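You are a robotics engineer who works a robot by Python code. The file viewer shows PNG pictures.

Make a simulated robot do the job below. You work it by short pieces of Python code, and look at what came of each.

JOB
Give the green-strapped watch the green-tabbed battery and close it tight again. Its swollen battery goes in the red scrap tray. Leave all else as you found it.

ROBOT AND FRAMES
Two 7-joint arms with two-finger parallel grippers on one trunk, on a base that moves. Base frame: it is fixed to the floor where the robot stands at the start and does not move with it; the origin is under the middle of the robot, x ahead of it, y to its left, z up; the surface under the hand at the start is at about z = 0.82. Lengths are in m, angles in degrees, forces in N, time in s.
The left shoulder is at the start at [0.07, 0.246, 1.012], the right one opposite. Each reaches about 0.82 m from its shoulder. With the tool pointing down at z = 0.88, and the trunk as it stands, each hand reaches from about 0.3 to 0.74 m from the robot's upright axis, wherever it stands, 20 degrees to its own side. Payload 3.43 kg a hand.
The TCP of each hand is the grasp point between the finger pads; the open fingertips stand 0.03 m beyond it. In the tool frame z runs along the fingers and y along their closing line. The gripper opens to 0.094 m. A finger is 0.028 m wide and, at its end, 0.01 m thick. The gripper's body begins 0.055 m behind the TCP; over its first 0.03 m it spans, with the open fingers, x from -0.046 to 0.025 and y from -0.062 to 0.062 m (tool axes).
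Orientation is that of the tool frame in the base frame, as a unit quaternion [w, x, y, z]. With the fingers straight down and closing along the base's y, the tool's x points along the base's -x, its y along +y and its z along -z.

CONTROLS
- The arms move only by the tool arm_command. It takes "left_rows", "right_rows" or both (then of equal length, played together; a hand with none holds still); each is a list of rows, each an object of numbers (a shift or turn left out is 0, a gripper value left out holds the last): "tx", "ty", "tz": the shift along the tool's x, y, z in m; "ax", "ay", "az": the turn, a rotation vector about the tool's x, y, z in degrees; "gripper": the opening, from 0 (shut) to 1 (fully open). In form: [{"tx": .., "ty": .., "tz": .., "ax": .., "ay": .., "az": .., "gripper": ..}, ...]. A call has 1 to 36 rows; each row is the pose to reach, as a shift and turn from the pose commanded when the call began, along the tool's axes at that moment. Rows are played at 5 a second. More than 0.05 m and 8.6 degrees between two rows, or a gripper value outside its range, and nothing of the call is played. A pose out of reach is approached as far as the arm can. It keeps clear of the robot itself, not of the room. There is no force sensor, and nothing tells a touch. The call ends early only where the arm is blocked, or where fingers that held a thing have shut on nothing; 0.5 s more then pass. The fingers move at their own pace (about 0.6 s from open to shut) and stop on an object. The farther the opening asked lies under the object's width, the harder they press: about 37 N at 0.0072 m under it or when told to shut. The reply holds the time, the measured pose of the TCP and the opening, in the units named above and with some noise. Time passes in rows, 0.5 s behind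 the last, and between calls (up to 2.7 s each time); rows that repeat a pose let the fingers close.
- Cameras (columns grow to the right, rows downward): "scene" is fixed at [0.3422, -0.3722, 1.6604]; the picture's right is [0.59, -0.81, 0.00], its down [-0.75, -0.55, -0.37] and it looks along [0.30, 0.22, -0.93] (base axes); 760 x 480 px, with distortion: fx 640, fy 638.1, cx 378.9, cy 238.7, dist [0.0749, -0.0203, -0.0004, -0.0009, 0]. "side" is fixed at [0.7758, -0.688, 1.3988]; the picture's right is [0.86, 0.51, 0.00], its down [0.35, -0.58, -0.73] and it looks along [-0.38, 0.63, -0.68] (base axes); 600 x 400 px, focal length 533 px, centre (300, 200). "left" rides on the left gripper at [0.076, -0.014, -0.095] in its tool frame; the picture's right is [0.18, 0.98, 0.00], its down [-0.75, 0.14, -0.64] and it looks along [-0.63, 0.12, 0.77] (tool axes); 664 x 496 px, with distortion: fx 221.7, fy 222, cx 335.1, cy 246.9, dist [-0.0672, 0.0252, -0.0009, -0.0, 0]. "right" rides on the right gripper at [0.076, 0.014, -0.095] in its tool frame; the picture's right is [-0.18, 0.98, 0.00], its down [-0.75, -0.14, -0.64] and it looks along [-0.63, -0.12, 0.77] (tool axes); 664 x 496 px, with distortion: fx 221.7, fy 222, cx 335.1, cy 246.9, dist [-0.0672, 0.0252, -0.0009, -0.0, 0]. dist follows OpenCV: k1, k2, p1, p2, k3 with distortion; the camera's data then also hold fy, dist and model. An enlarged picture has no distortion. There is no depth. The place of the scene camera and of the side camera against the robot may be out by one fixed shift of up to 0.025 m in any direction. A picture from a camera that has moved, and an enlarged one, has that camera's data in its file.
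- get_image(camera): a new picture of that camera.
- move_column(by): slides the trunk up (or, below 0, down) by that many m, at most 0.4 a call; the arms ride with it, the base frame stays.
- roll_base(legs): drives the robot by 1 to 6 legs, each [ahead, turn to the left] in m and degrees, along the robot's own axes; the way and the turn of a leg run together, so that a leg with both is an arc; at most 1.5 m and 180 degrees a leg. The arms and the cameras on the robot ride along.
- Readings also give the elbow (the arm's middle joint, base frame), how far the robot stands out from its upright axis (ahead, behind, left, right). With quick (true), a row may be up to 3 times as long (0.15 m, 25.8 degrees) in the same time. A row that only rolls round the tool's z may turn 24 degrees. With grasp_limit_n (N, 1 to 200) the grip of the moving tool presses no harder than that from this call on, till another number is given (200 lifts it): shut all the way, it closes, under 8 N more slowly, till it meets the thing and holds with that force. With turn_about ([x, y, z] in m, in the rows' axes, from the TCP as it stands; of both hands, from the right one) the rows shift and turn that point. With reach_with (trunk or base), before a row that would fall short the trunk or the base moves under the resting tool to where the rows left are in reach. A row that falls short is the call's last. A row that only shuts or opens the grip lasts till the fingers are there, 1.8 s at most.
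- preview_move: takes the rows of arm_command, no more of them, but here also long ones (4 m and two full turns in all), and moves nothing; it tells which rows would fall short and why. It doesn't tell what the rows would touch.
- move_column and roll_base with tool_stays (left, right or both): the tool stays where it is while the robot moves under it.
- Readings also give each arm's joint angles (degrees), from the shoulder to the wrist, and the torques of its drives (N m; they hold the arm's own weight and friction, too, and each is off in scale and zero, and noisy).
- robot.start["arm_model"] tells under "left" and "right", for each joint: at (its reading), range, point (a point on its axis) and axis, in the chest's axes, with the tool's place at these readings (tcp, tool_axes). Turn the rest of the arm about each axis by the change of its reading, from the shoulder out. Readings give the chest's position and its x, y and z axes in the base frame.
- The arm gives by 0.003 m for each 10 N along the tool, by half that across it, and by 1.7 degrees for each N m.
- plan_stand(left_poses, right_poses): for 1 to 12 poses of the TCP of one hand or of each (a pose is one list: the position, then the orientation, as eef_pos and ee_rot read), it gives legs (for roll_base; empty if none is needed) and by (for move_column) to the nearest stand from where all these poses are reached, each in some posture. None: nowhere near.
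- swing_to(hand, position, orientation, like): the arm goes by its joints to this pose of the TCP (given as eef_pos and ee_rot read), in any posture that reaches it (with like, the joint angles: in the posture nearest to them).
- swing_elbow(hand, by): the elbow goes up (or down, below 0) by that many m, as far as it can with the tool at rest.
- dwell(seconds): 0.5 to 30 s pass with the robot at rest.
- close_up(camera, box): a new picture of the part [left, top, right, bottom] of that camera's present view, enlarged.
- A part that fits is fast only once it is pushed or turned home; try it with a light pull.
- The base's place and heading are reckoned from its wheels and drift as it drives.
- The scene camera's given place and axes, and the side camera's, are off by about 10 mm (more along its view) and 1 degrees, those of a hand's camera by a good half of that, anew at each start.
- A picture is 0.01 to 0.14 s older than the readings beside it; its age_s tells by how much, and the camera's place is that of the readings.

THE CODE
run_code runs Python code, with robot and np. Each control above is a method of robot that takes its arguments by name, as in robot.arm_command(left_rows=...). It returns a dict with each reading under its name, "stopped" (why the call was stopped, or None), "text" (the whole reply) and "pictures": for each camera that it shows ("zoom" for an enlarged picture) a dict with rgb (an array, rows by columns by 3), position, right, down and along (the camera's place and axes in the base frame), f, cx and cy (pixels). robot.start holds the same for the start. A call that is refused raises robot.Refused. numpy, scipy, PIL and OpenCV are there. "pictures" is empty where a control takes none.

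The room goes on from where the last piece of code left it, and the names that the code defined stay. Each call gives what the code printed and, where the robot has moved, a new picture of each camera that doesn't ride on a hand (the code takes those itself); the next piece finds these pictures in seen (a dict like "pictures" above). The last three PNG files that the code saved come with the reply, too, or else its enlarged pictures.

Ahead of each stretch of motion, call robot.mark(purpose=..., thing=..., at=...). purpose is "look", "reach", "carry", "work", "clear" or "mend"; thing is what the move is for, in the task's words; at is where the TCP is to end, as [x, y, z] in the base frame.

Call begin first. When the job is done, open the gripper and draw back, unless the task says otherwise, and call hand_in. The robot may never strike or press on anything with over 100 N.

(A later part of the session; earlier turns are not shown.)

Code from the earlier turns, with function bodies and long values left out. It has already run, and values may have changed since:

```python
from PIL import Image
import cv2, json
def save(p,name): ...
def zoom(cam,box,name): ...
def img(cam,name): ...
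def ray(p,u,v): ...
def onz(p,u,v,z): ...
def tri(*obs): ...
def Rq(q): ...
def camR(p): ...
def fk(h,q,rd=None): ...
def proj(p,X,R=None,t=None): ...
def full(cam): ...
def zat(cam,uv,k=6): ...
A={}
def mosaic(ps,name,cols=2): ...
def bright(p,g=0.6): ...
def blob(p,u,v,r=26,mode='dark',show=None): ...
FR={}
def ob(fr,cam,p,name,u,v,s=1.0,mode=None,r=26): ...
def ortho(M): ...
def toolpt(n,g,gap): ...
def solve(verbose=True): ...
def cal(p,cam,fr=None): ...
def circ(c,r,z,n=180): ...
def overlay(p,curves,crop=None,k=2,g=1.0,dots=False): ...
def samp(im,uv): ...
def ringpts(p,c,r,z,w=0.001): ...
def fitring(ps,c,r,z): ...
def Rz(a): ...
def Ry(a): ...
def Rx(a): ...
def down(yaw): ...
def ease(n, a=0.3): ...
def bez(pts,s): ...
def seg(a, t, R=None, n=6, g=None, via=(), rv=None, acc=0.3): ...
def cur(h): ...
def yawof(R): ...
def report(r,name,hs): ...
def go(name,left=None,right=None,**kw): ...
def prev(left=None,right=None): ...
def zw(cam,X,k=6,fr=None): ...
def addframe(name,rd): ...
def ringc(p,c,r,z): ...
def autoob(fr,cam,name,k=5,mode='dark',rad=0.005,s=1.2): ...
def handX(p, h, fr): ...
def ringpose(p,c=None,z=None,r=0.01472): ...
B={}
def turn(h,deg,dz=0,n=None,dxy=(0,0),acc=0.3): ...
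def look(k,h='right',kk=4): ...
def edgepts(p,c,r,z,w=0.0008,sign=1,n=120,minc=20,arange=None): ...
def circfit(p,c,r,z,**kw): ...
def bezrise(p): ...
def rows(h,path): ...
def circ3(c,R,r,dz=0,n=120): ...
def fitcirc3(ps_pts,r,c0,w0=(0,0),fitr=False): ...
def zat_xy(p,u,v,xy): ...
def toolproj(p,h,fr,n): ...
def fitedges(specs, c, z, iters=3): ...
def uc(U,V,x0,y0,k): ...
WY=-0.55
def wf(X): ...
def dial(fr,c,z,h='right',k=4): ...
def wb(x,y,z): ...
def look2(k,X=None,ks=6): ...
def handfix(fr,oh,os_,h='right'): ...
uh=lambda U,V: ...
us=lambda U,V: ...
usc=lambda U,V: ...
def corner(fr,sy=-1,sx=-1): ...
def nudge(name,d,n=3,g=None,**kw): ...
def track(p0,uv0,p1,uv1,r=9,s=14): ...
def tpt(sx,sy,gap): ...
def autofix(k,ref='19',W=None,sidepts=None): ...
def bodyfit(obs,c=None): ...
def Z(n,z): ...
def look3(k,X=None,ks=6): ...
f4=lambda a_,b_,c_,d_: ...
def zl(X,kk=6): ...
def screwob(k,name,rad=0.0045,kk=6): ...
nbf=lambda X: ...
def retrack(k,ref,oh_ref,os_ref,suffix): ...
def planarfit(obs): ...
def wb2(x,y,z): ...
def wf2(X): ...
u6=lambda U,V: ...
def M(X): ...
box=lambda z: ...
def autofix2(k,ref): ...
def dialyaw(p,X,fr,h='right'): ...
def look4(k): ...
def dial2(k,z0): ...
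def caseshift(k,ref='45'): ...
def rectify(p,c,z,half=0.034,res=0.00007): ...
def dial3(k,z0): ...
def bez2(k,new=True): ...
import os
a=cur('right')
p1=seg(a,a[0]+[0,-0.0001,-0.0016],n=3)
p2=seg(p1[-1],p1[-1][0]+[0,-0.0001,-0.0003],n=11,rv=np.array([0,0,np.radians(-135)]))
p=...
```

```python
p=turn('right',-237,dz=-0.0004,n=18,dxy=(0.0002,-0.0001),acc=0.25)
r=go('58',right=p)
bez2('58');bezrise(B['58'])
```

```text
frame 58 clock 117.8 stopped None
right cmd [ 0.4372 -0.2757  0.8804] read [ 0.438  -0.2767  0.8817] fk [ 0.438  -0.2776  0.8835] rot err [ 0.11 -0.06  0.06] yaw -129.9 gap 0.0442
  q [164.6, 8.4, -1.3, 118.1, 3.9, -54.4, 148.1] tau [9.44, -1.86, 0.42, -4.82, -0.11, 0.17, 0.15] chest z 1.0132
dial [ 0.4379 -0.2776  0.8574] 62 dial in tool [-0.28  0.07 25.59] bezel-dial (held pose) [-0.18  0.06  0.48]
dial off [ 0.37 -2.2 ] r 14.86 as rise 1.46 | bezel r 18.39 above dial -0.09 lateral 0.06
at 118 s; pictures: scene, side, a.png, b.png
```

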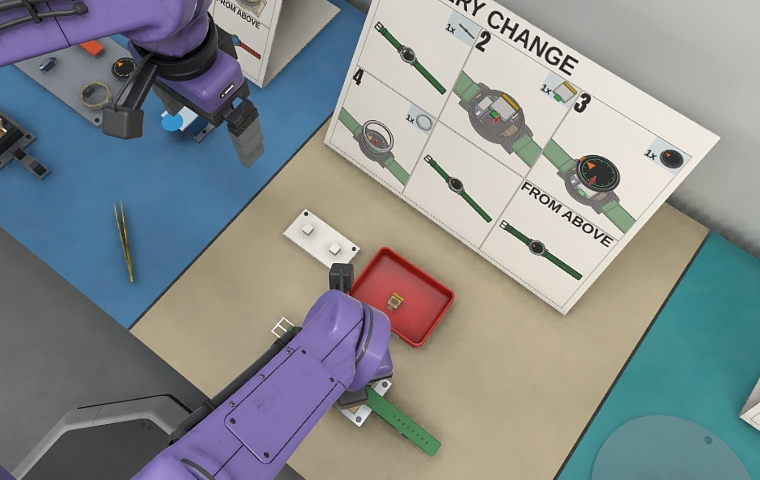

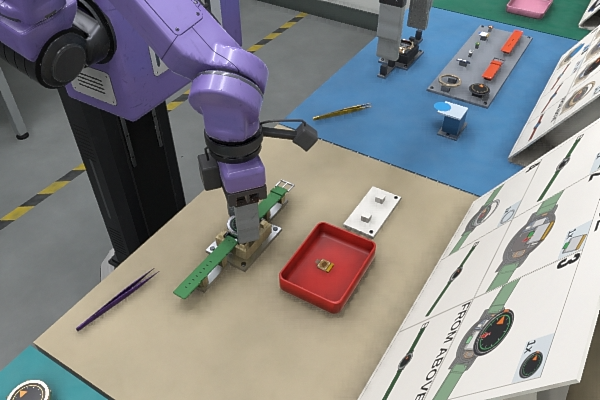

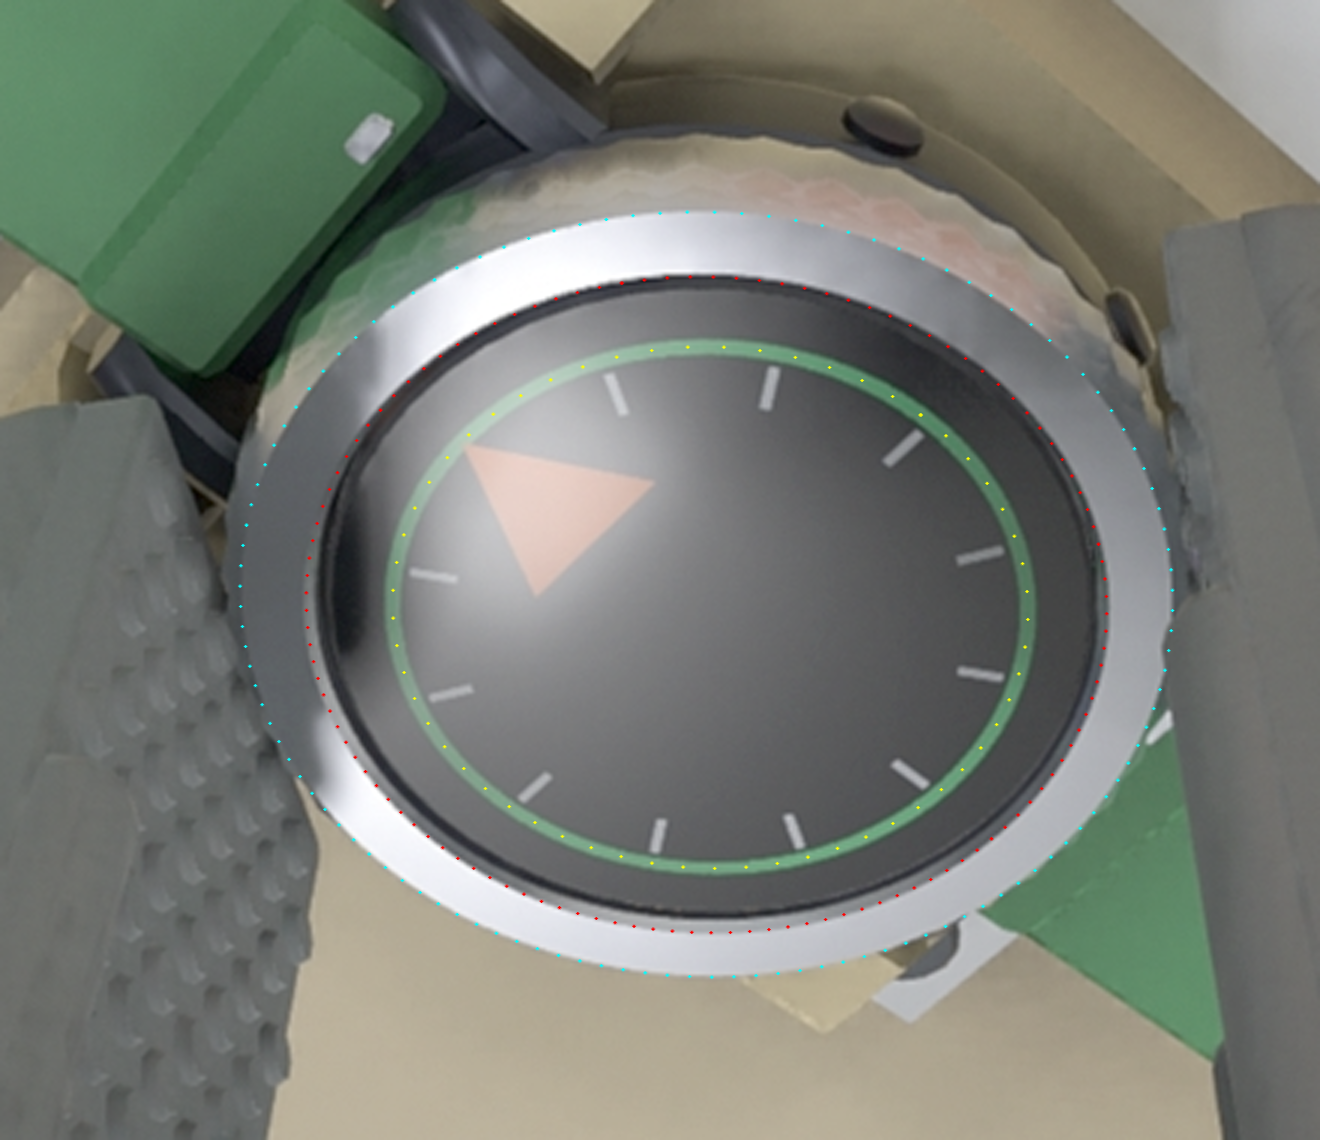

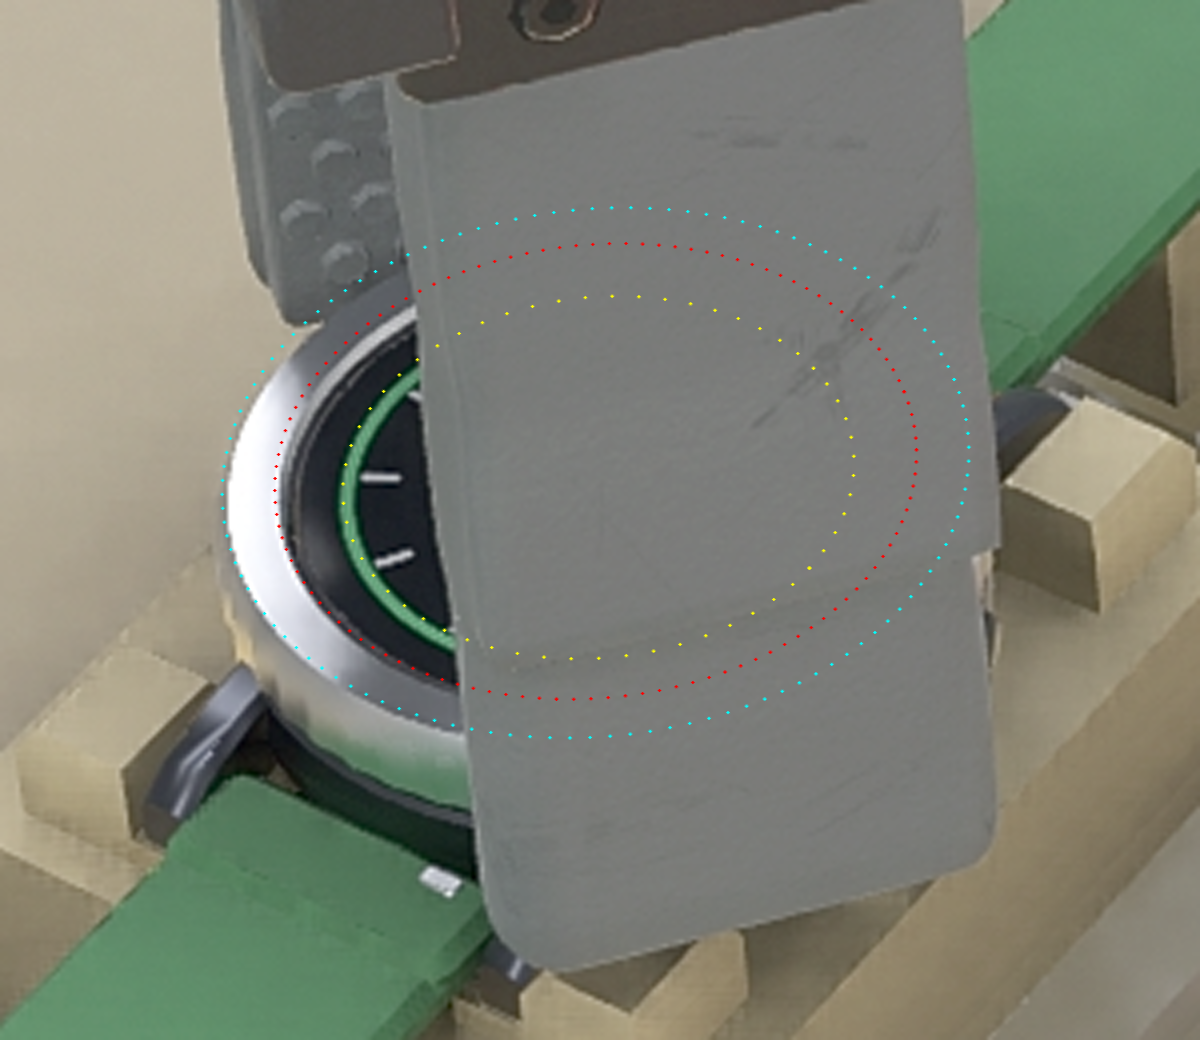

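```python
robot.mark(purpose='work',thing='wind the wrist back for the second turn of the bezel',at=[0.4374,-0.2761,0.8808])
a=cur('right')
p1=seg(a,a[0]+[0.0002,-0.0004,0.0008],n=2,g=0.056/0.094)
p1=[(p1[0][0],p1[0][1],0.056/0.094),p1[1]]
p2=seg(p1[-1],p1[-1][0]+[0,0,-0.0004],n=21,rv=np.array([0,0,np.radians(372)]),acc=0.2)
prev(right=p1+p2)
r=go('59',right=p1+p2)
look('59')
```

```text
every row is in reach
frame 59 clock 123.1 stopped None
right cmd [ 0.4374 -0.2761  0.8808] read [ 0.439  -0.277   0.8808] fk [ 0.4379 -0.2752  0.8817] rot err [-0.06  0.13 -0.1 ] yaw -118.1 gap 0.0561
  q [125.5, 66.8, 60.9, 117.9, -42.7, -106.1, -161.0] tau [10.85, -3.39, 7.92, -1.82, -0.12, 0.1, 0.01] chest z 1.0115
ring [ 0.4377 -0.2757  0.8569] 72 in tool [-0.24 -0.42 24.63]
at 123 s; pictures: scene, side, a.png, b.png
```

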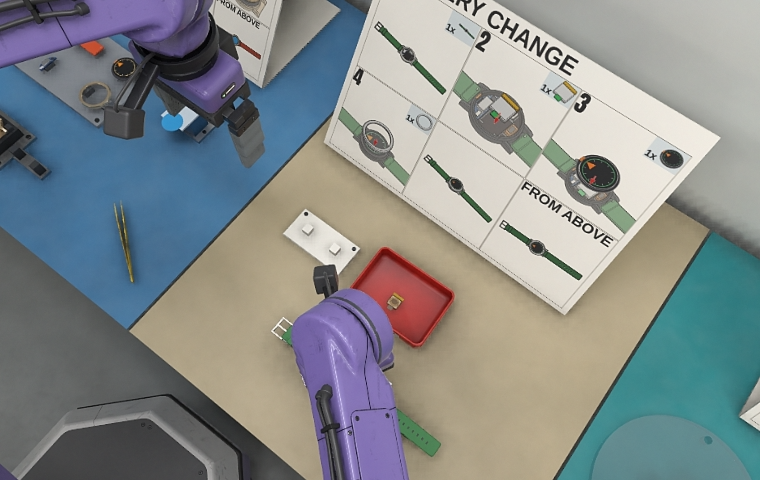

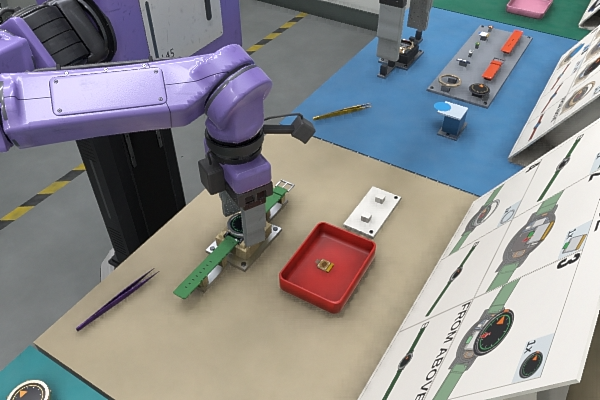

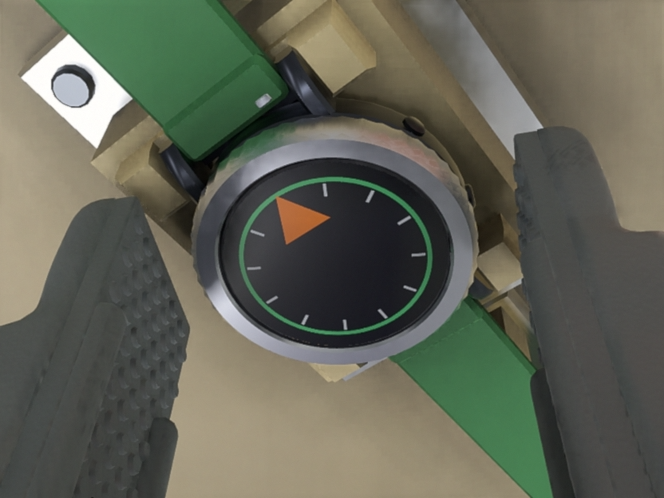

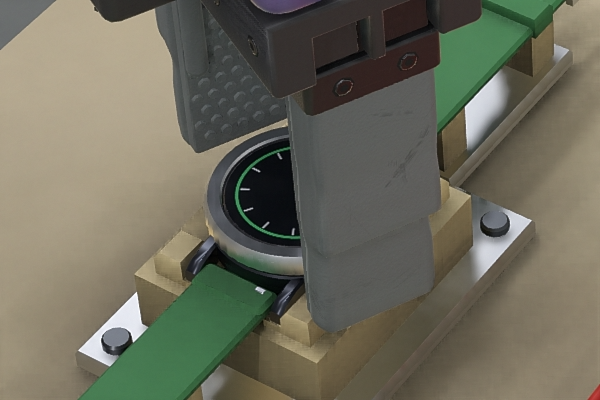

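```python
robot.mark(purpose='work',thing='screw the bezel tight on the green-strapped watch',at=[0.4374,-0.2761,0.8806])
a=cur('right')
p=[(a[0]+[0,0,0.0008],a[1],0.052/0.094),(a[0]+[0,0,0.0012],a[1],0.048/0.094),(a[0]+[0,0,0.0012],a[1],0.0)]
r=go('60',right=p,grasp_limit_n=25)
bez2('60')
```

```text
frame 60 clock 124.4 stopped None
right cmd [ 0.4374 -0.2761  0.882 ] read [ 0.4376 -0.2769  0.8821] fk [ 0.4375 -0.2751  0.8828] rot err [ 0.07  0.39 -0.08] yaw -118.1 gap 0.0436
  q [125.6, 66.7, 60.9, 117.7, -42.2, -106.3, -161.0] tau [11.81, -4.49, 8.17, -2.5, -0.25, 0.22, 0.05] chest z 1.0115
dial [ 0.4374 -0.2756  0.8573] 72 dial in tool [-0.04  0.13 25.36] bezel-dial (held pose) [-0.36 -0.16  0.26]
at 124 s; pictures: scene, side, a.png, b.png
```

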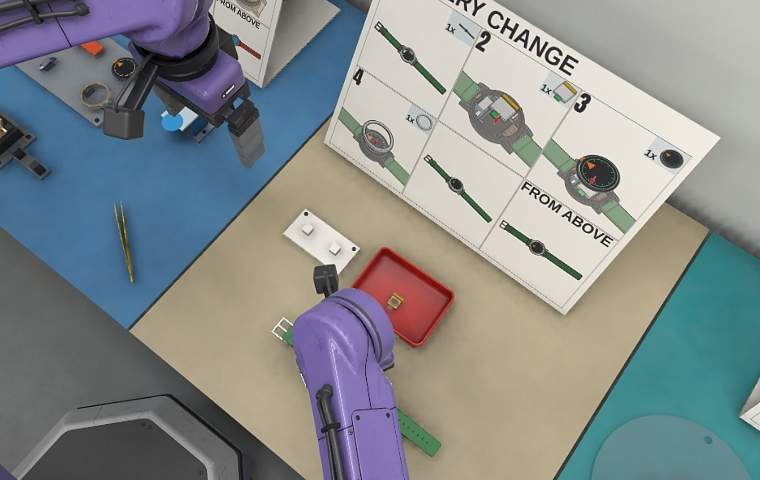

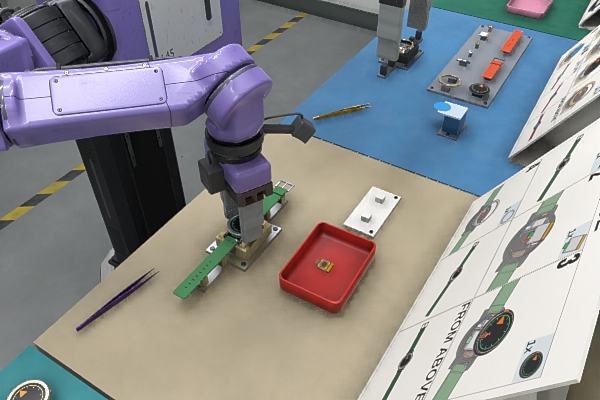

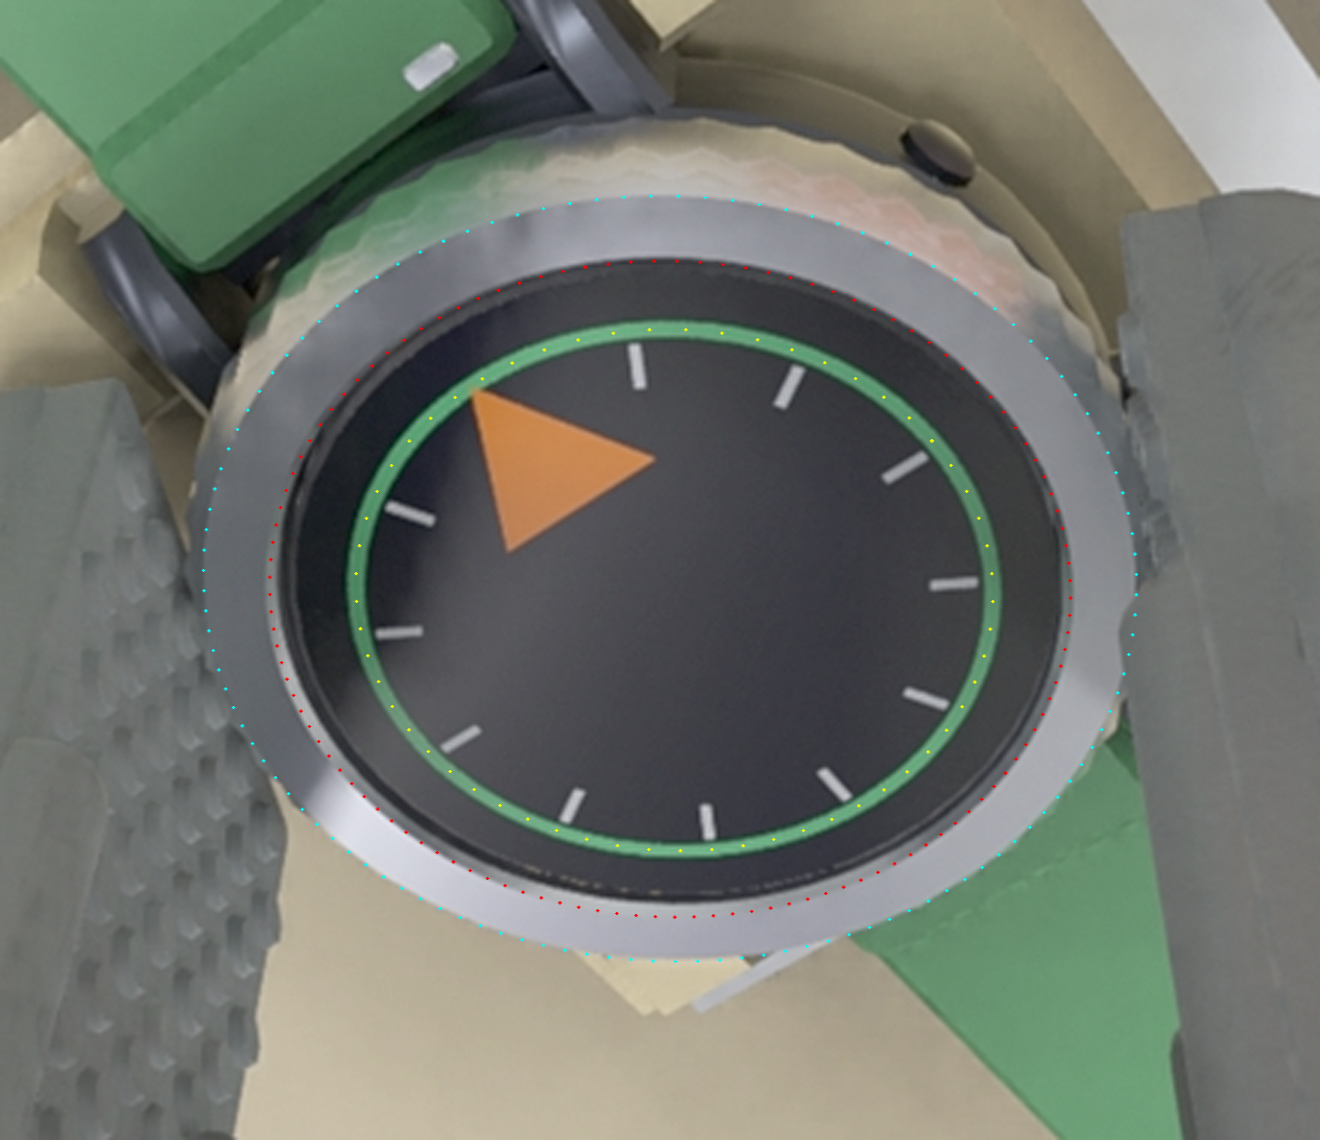

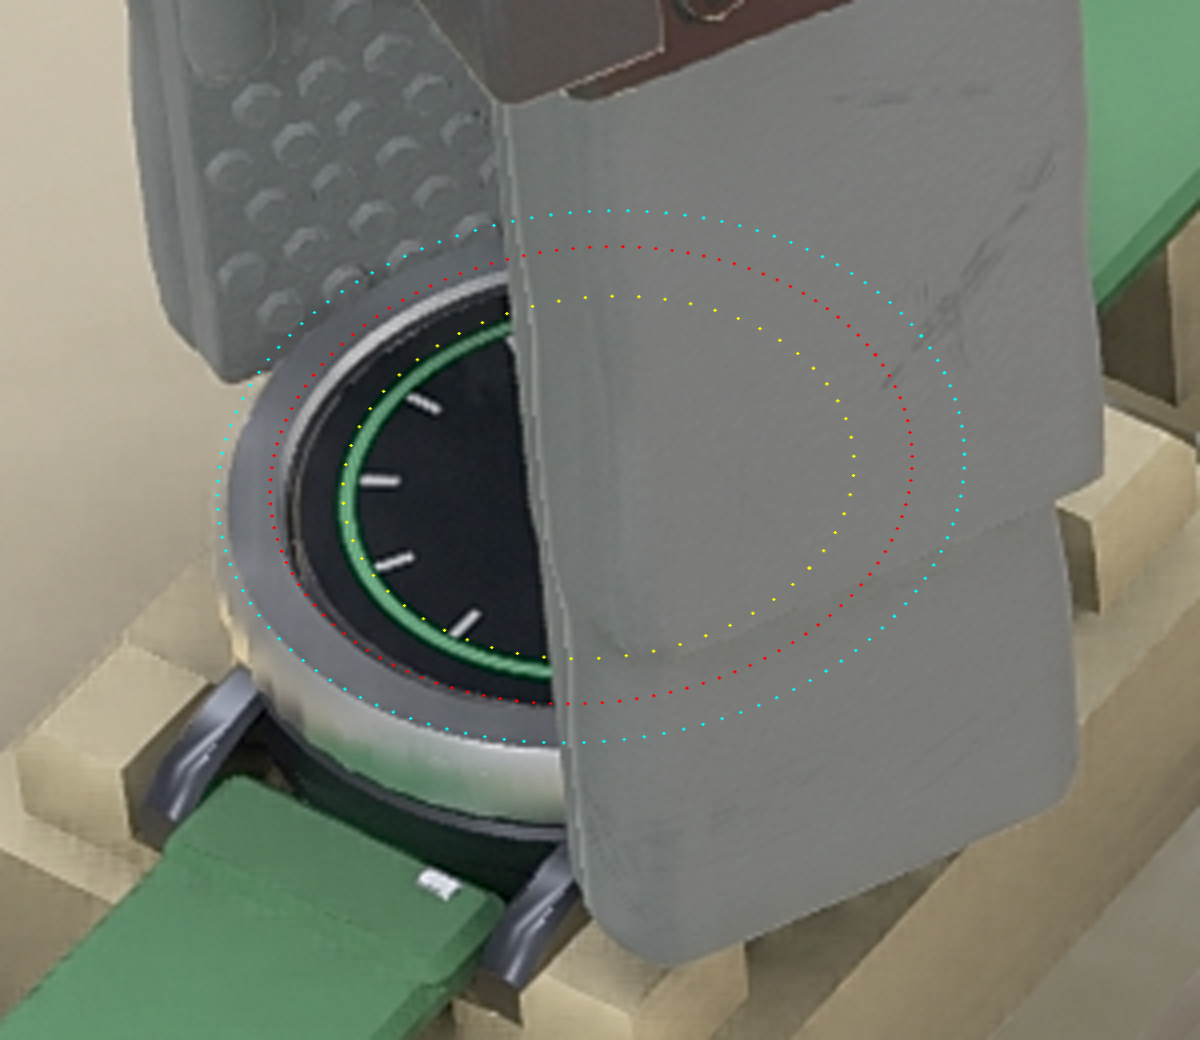

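```python
ZT=np.array([-0.04,0.13,24.88])*1e-3
a=cur('right')
p=turn('right',-150,dz=-0.0003,n=12)
p=[(t+np.array([0,0,-0.0013*min(1,(i+1)/3)]),R,g) for i,(t,R,g) in enumerate(p)]
r=go('61',right=p)
bez2('61');bezrise(B['61']);bezrise(B['61s'])
im=np.hstack([cv2.resize(x['rgb'][60:340,130:470],None,fx=2,fy=2,interpolation=cv2.INTER_CUBIC) for x in (A['side_w'],B['61s'])])
Image.fromarray(im).save('c.png')
```

```text
frame 61 clock 127.3 stopped None
right cmd [ 0.4374 -0.2761  0.8804] read [ 0.4371 -0.2769  0.8817] fk [ 0.4367 -0.2764  0.8809] rot err [ 0.01 -0.17 -0.16] yaw 91.8 gap 0.0435
  q [146.1, 58.9, 36.5, 118.3, -40.8, -91.7, -20.6] tau [10.56, -5.51, 6.52, -2.6, -0.08, 0.09, 0.12] chest z 1.0121
dial [ 0.4372 -0.2763  0.8559] 72 dial in tool [-0.16 -0.32 25.18] bezel-dial (held pose) [-0.45 -0.13  0.3 ]
dial off [ 0.16 -0.87] r 14.66 as rise -1.14 | bezel r 18.05 above dial -0.41 lateral -0.23
dial off [0.59 0.01] r 14.72 as rise -0.37 | bezel r 18.06 above dial -0.09 lateral -0.21
at 127 s; pictures: scene, side, a.png, b.png, c.png
```

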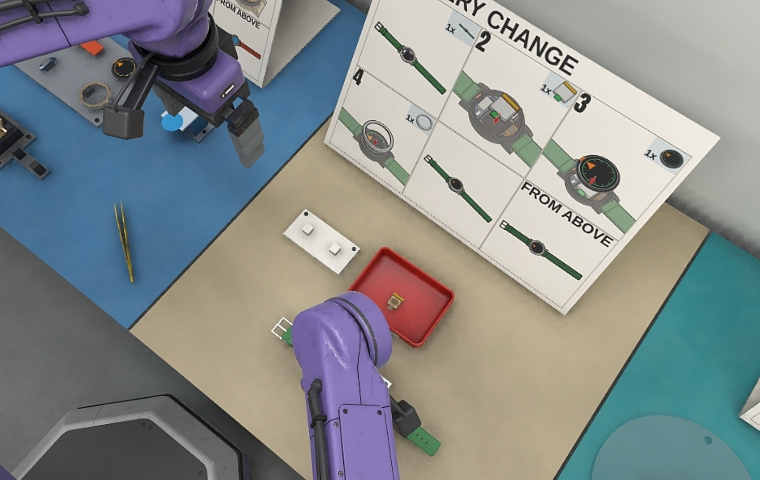

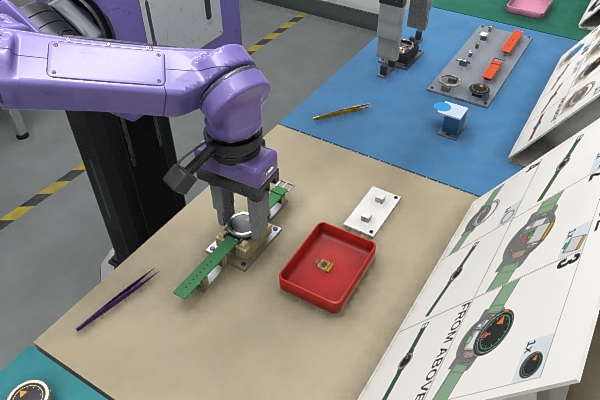

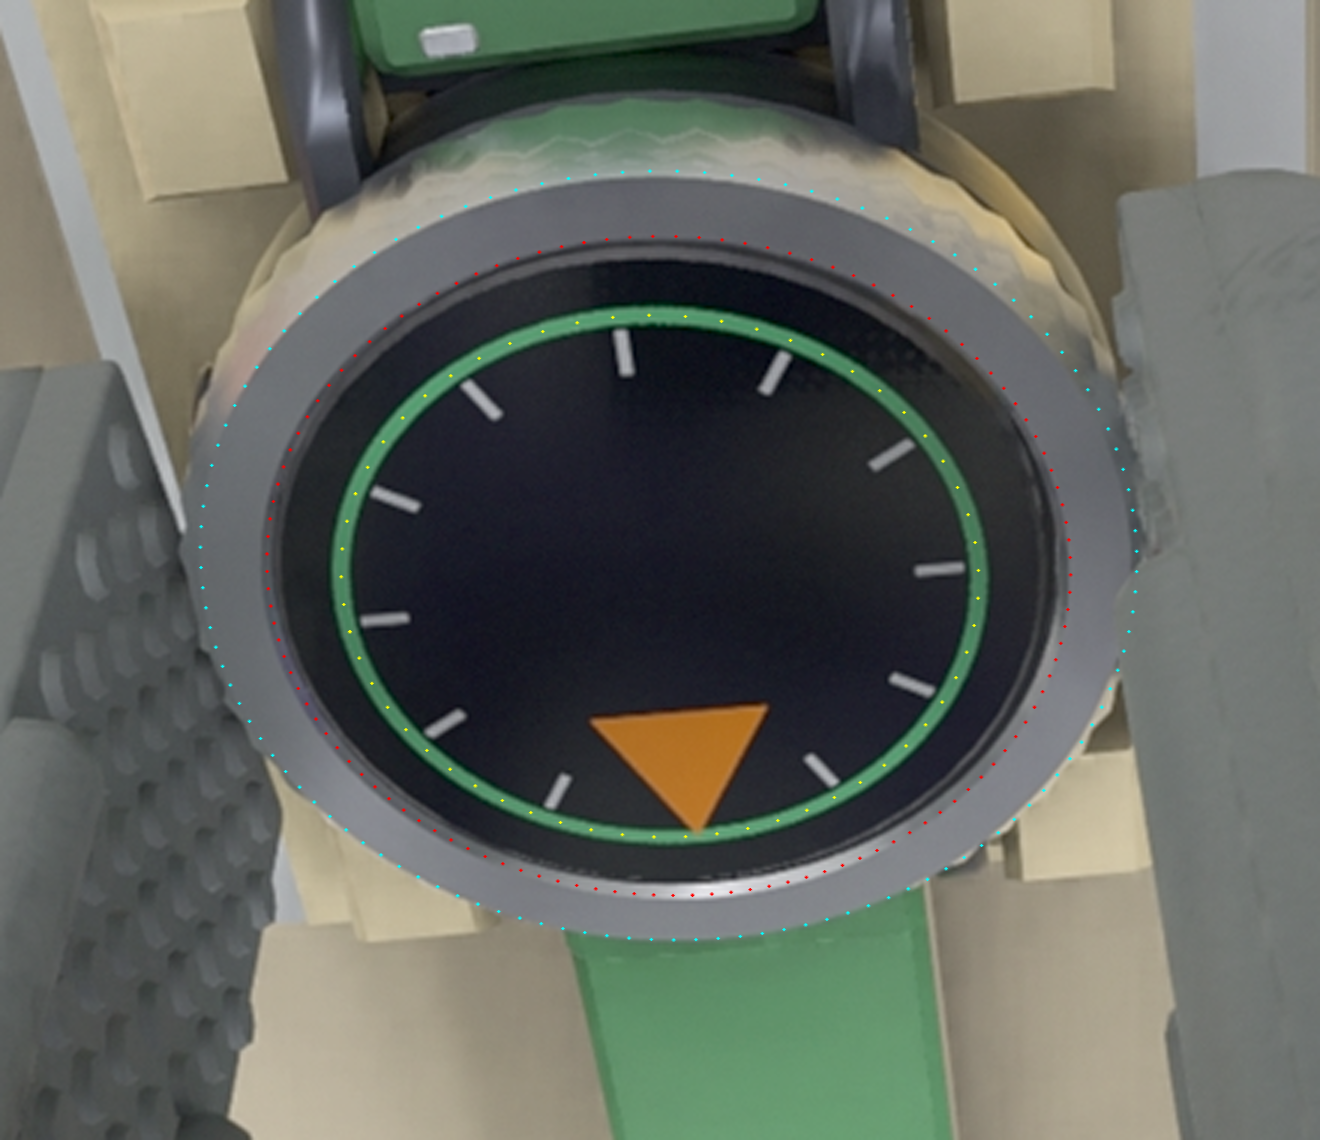

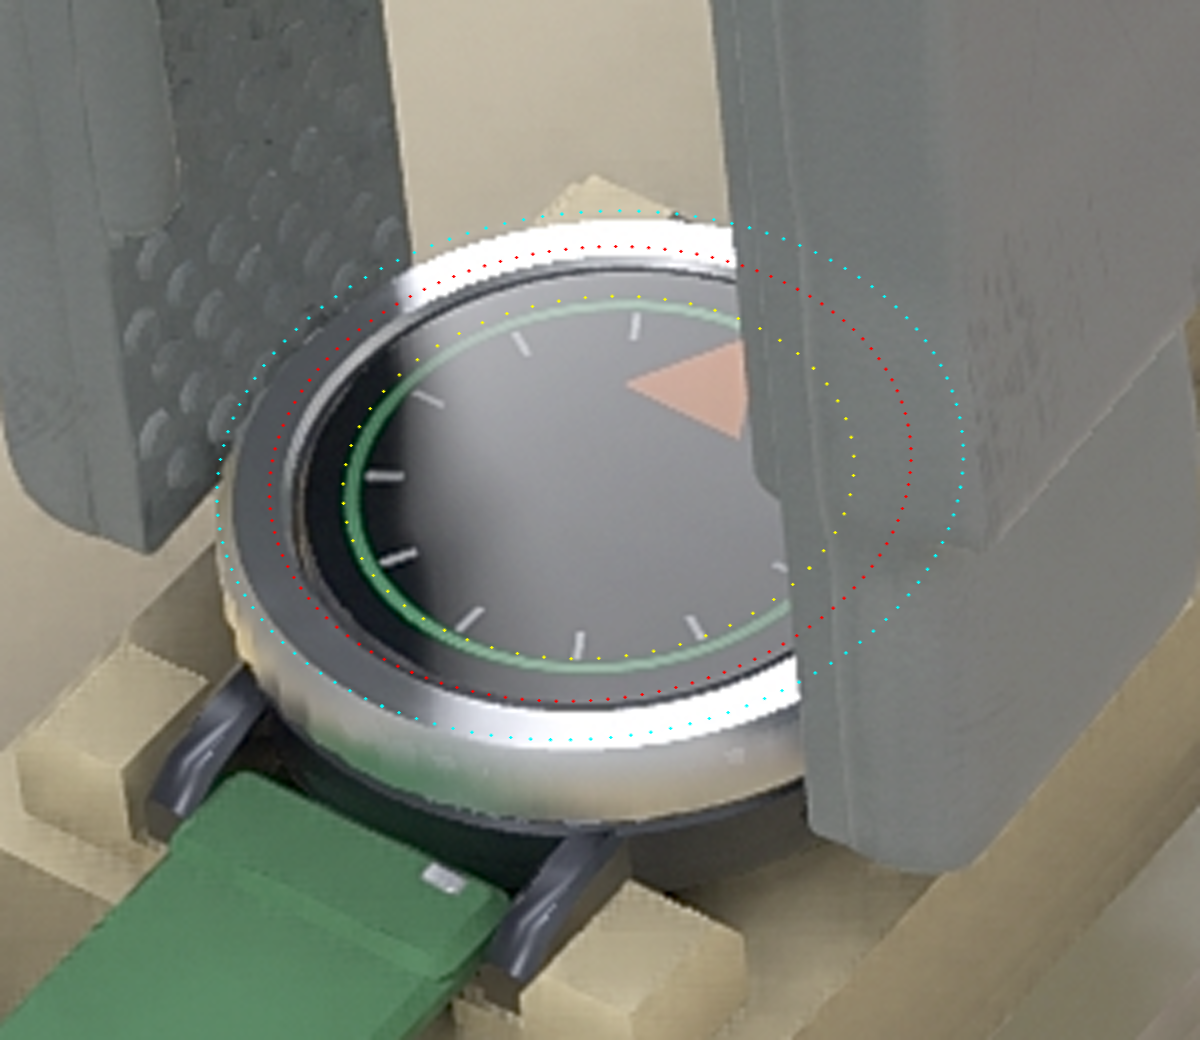

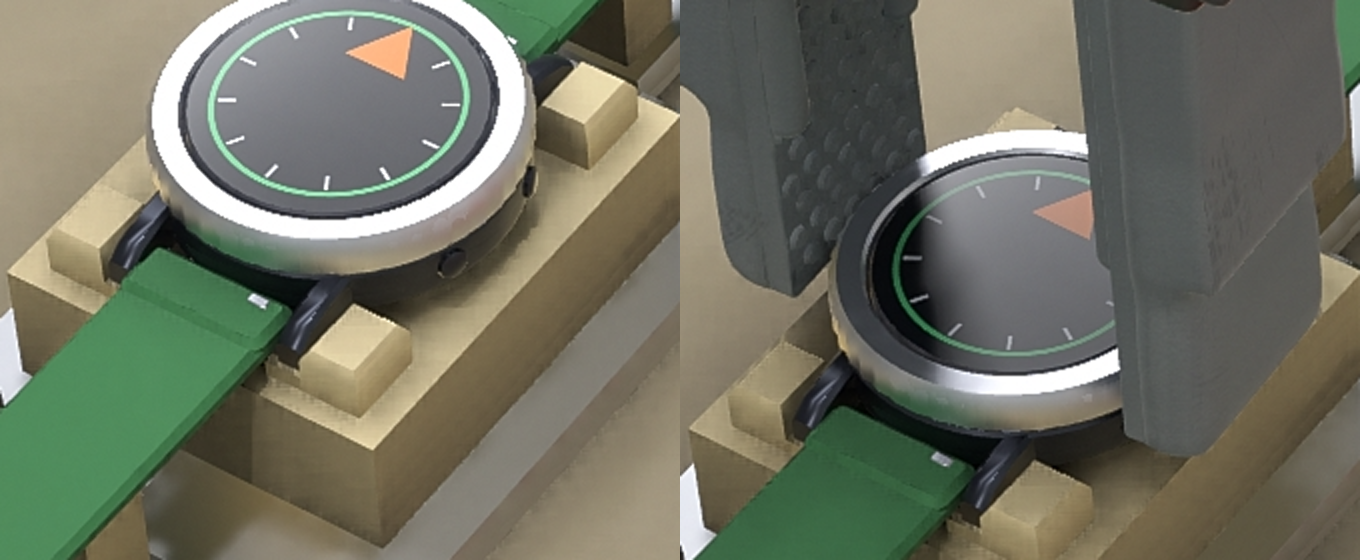

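```python
p=turn('right',-70,dz=-0.0003,n=9)
r=go('62',right=p)
bez2('62');bezrise(B['62'])
```

```text
frame 62 clock 129.6 stopped None
right cmd [ 0.4374 -0.2761  0.8801] read [ 0.4372 -0.2763  0.8824] fk [ 0.4368 -0.276   0.8812] rot err [-0.13  0.06 -0.1 ] yaw 21.9 gap 0.0435
  q [155.7, 48.4, 23.2, 118.0, -35.7, -80.1, 39.9] tau [10.62, -5.35, 5.81, -4.99, -0.53, 0.31, 0.13] chest z 1.012
dial [ 0.4374 -0.2762  0.8564] 66 dial in tool [-0.46 -0.24 25.12] bezel-dial (held pose) [-0.52  0.18  0.24]
dial off [ 0.47 -0.38] r 14.72 as rise 0.56 | bezel r 18.55 above dial -0.23 lateral -0.12
at 130 s; pictures: scene, side, a.png, b.png
```

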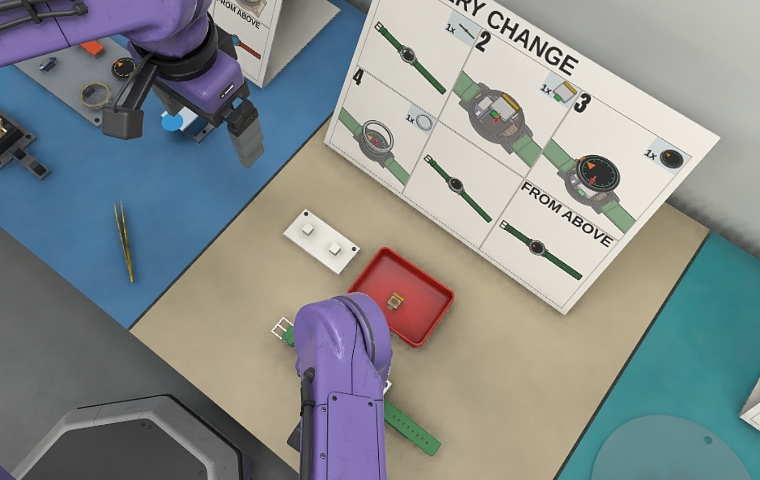

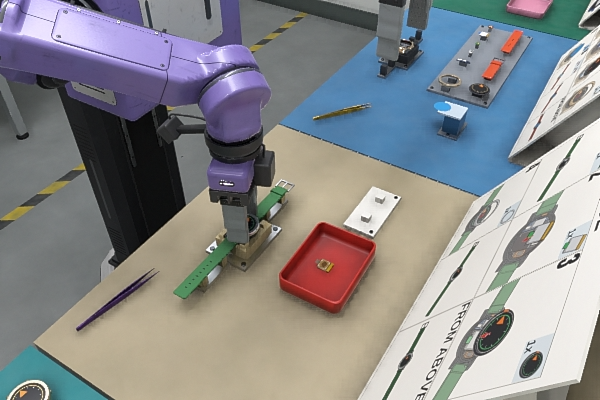

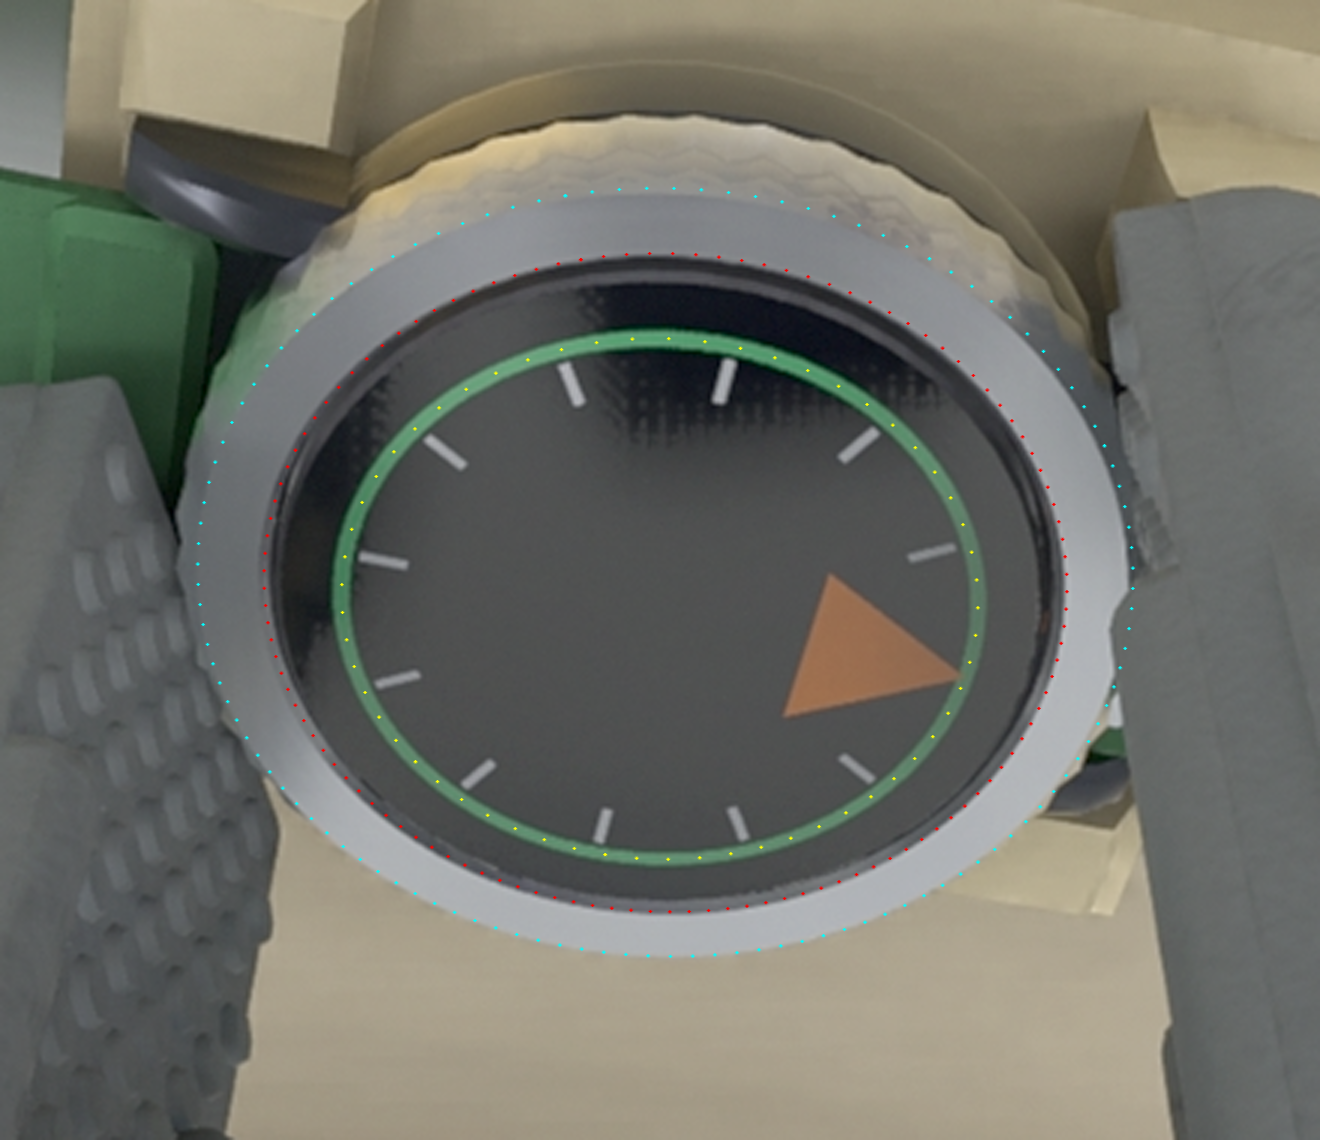

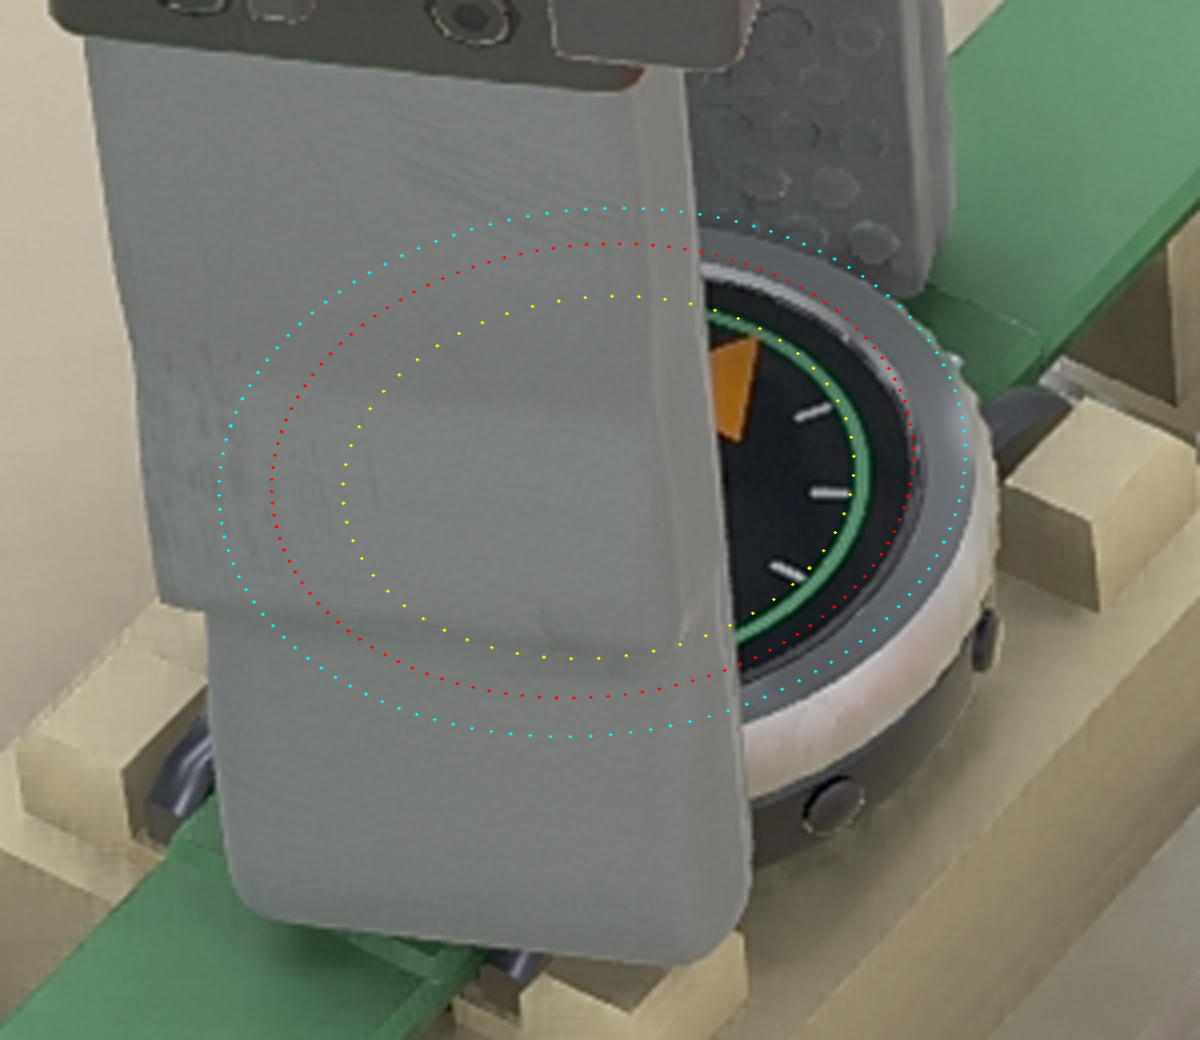

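```python
p=turn('right',-50,dz=-0.0001,n=8)
r=go('63',right=p)
bez2('63');bezrise(B['63'])
```

```text
frame 63 clock 131.7 stopped None
right cmd [ 0.4374 -0.2761  0.88  ] read [ 0.4372 -0.2763  0.8822] fk [ 0.4363 -0.2757  0.8825] rot err [-0.09  0.08 -0.14] yaw -28.1 gap 0.0435
  q [161.3, 36.4, 13.6, 118.1, -27.5, -69.3, 78.6] tau [10.71, -4.68, 3.92, -4.97, -0.57, 0.08, 0.12] chest z 1.0124
dial [ 0.4368 -0.2761  0.8576] 72 dial in tool [-0.37 -0.02 24.81] bezel-dial (held pose) [-0.22  0.28 -0.07]
dial off [ 0.53 -0.9 ] r 14.88 as rise 1.38 | bezel r 18.75 above dial -0.32 lateral 0.1
at 132 s; pictures: scene, side, a.png, b.png
```

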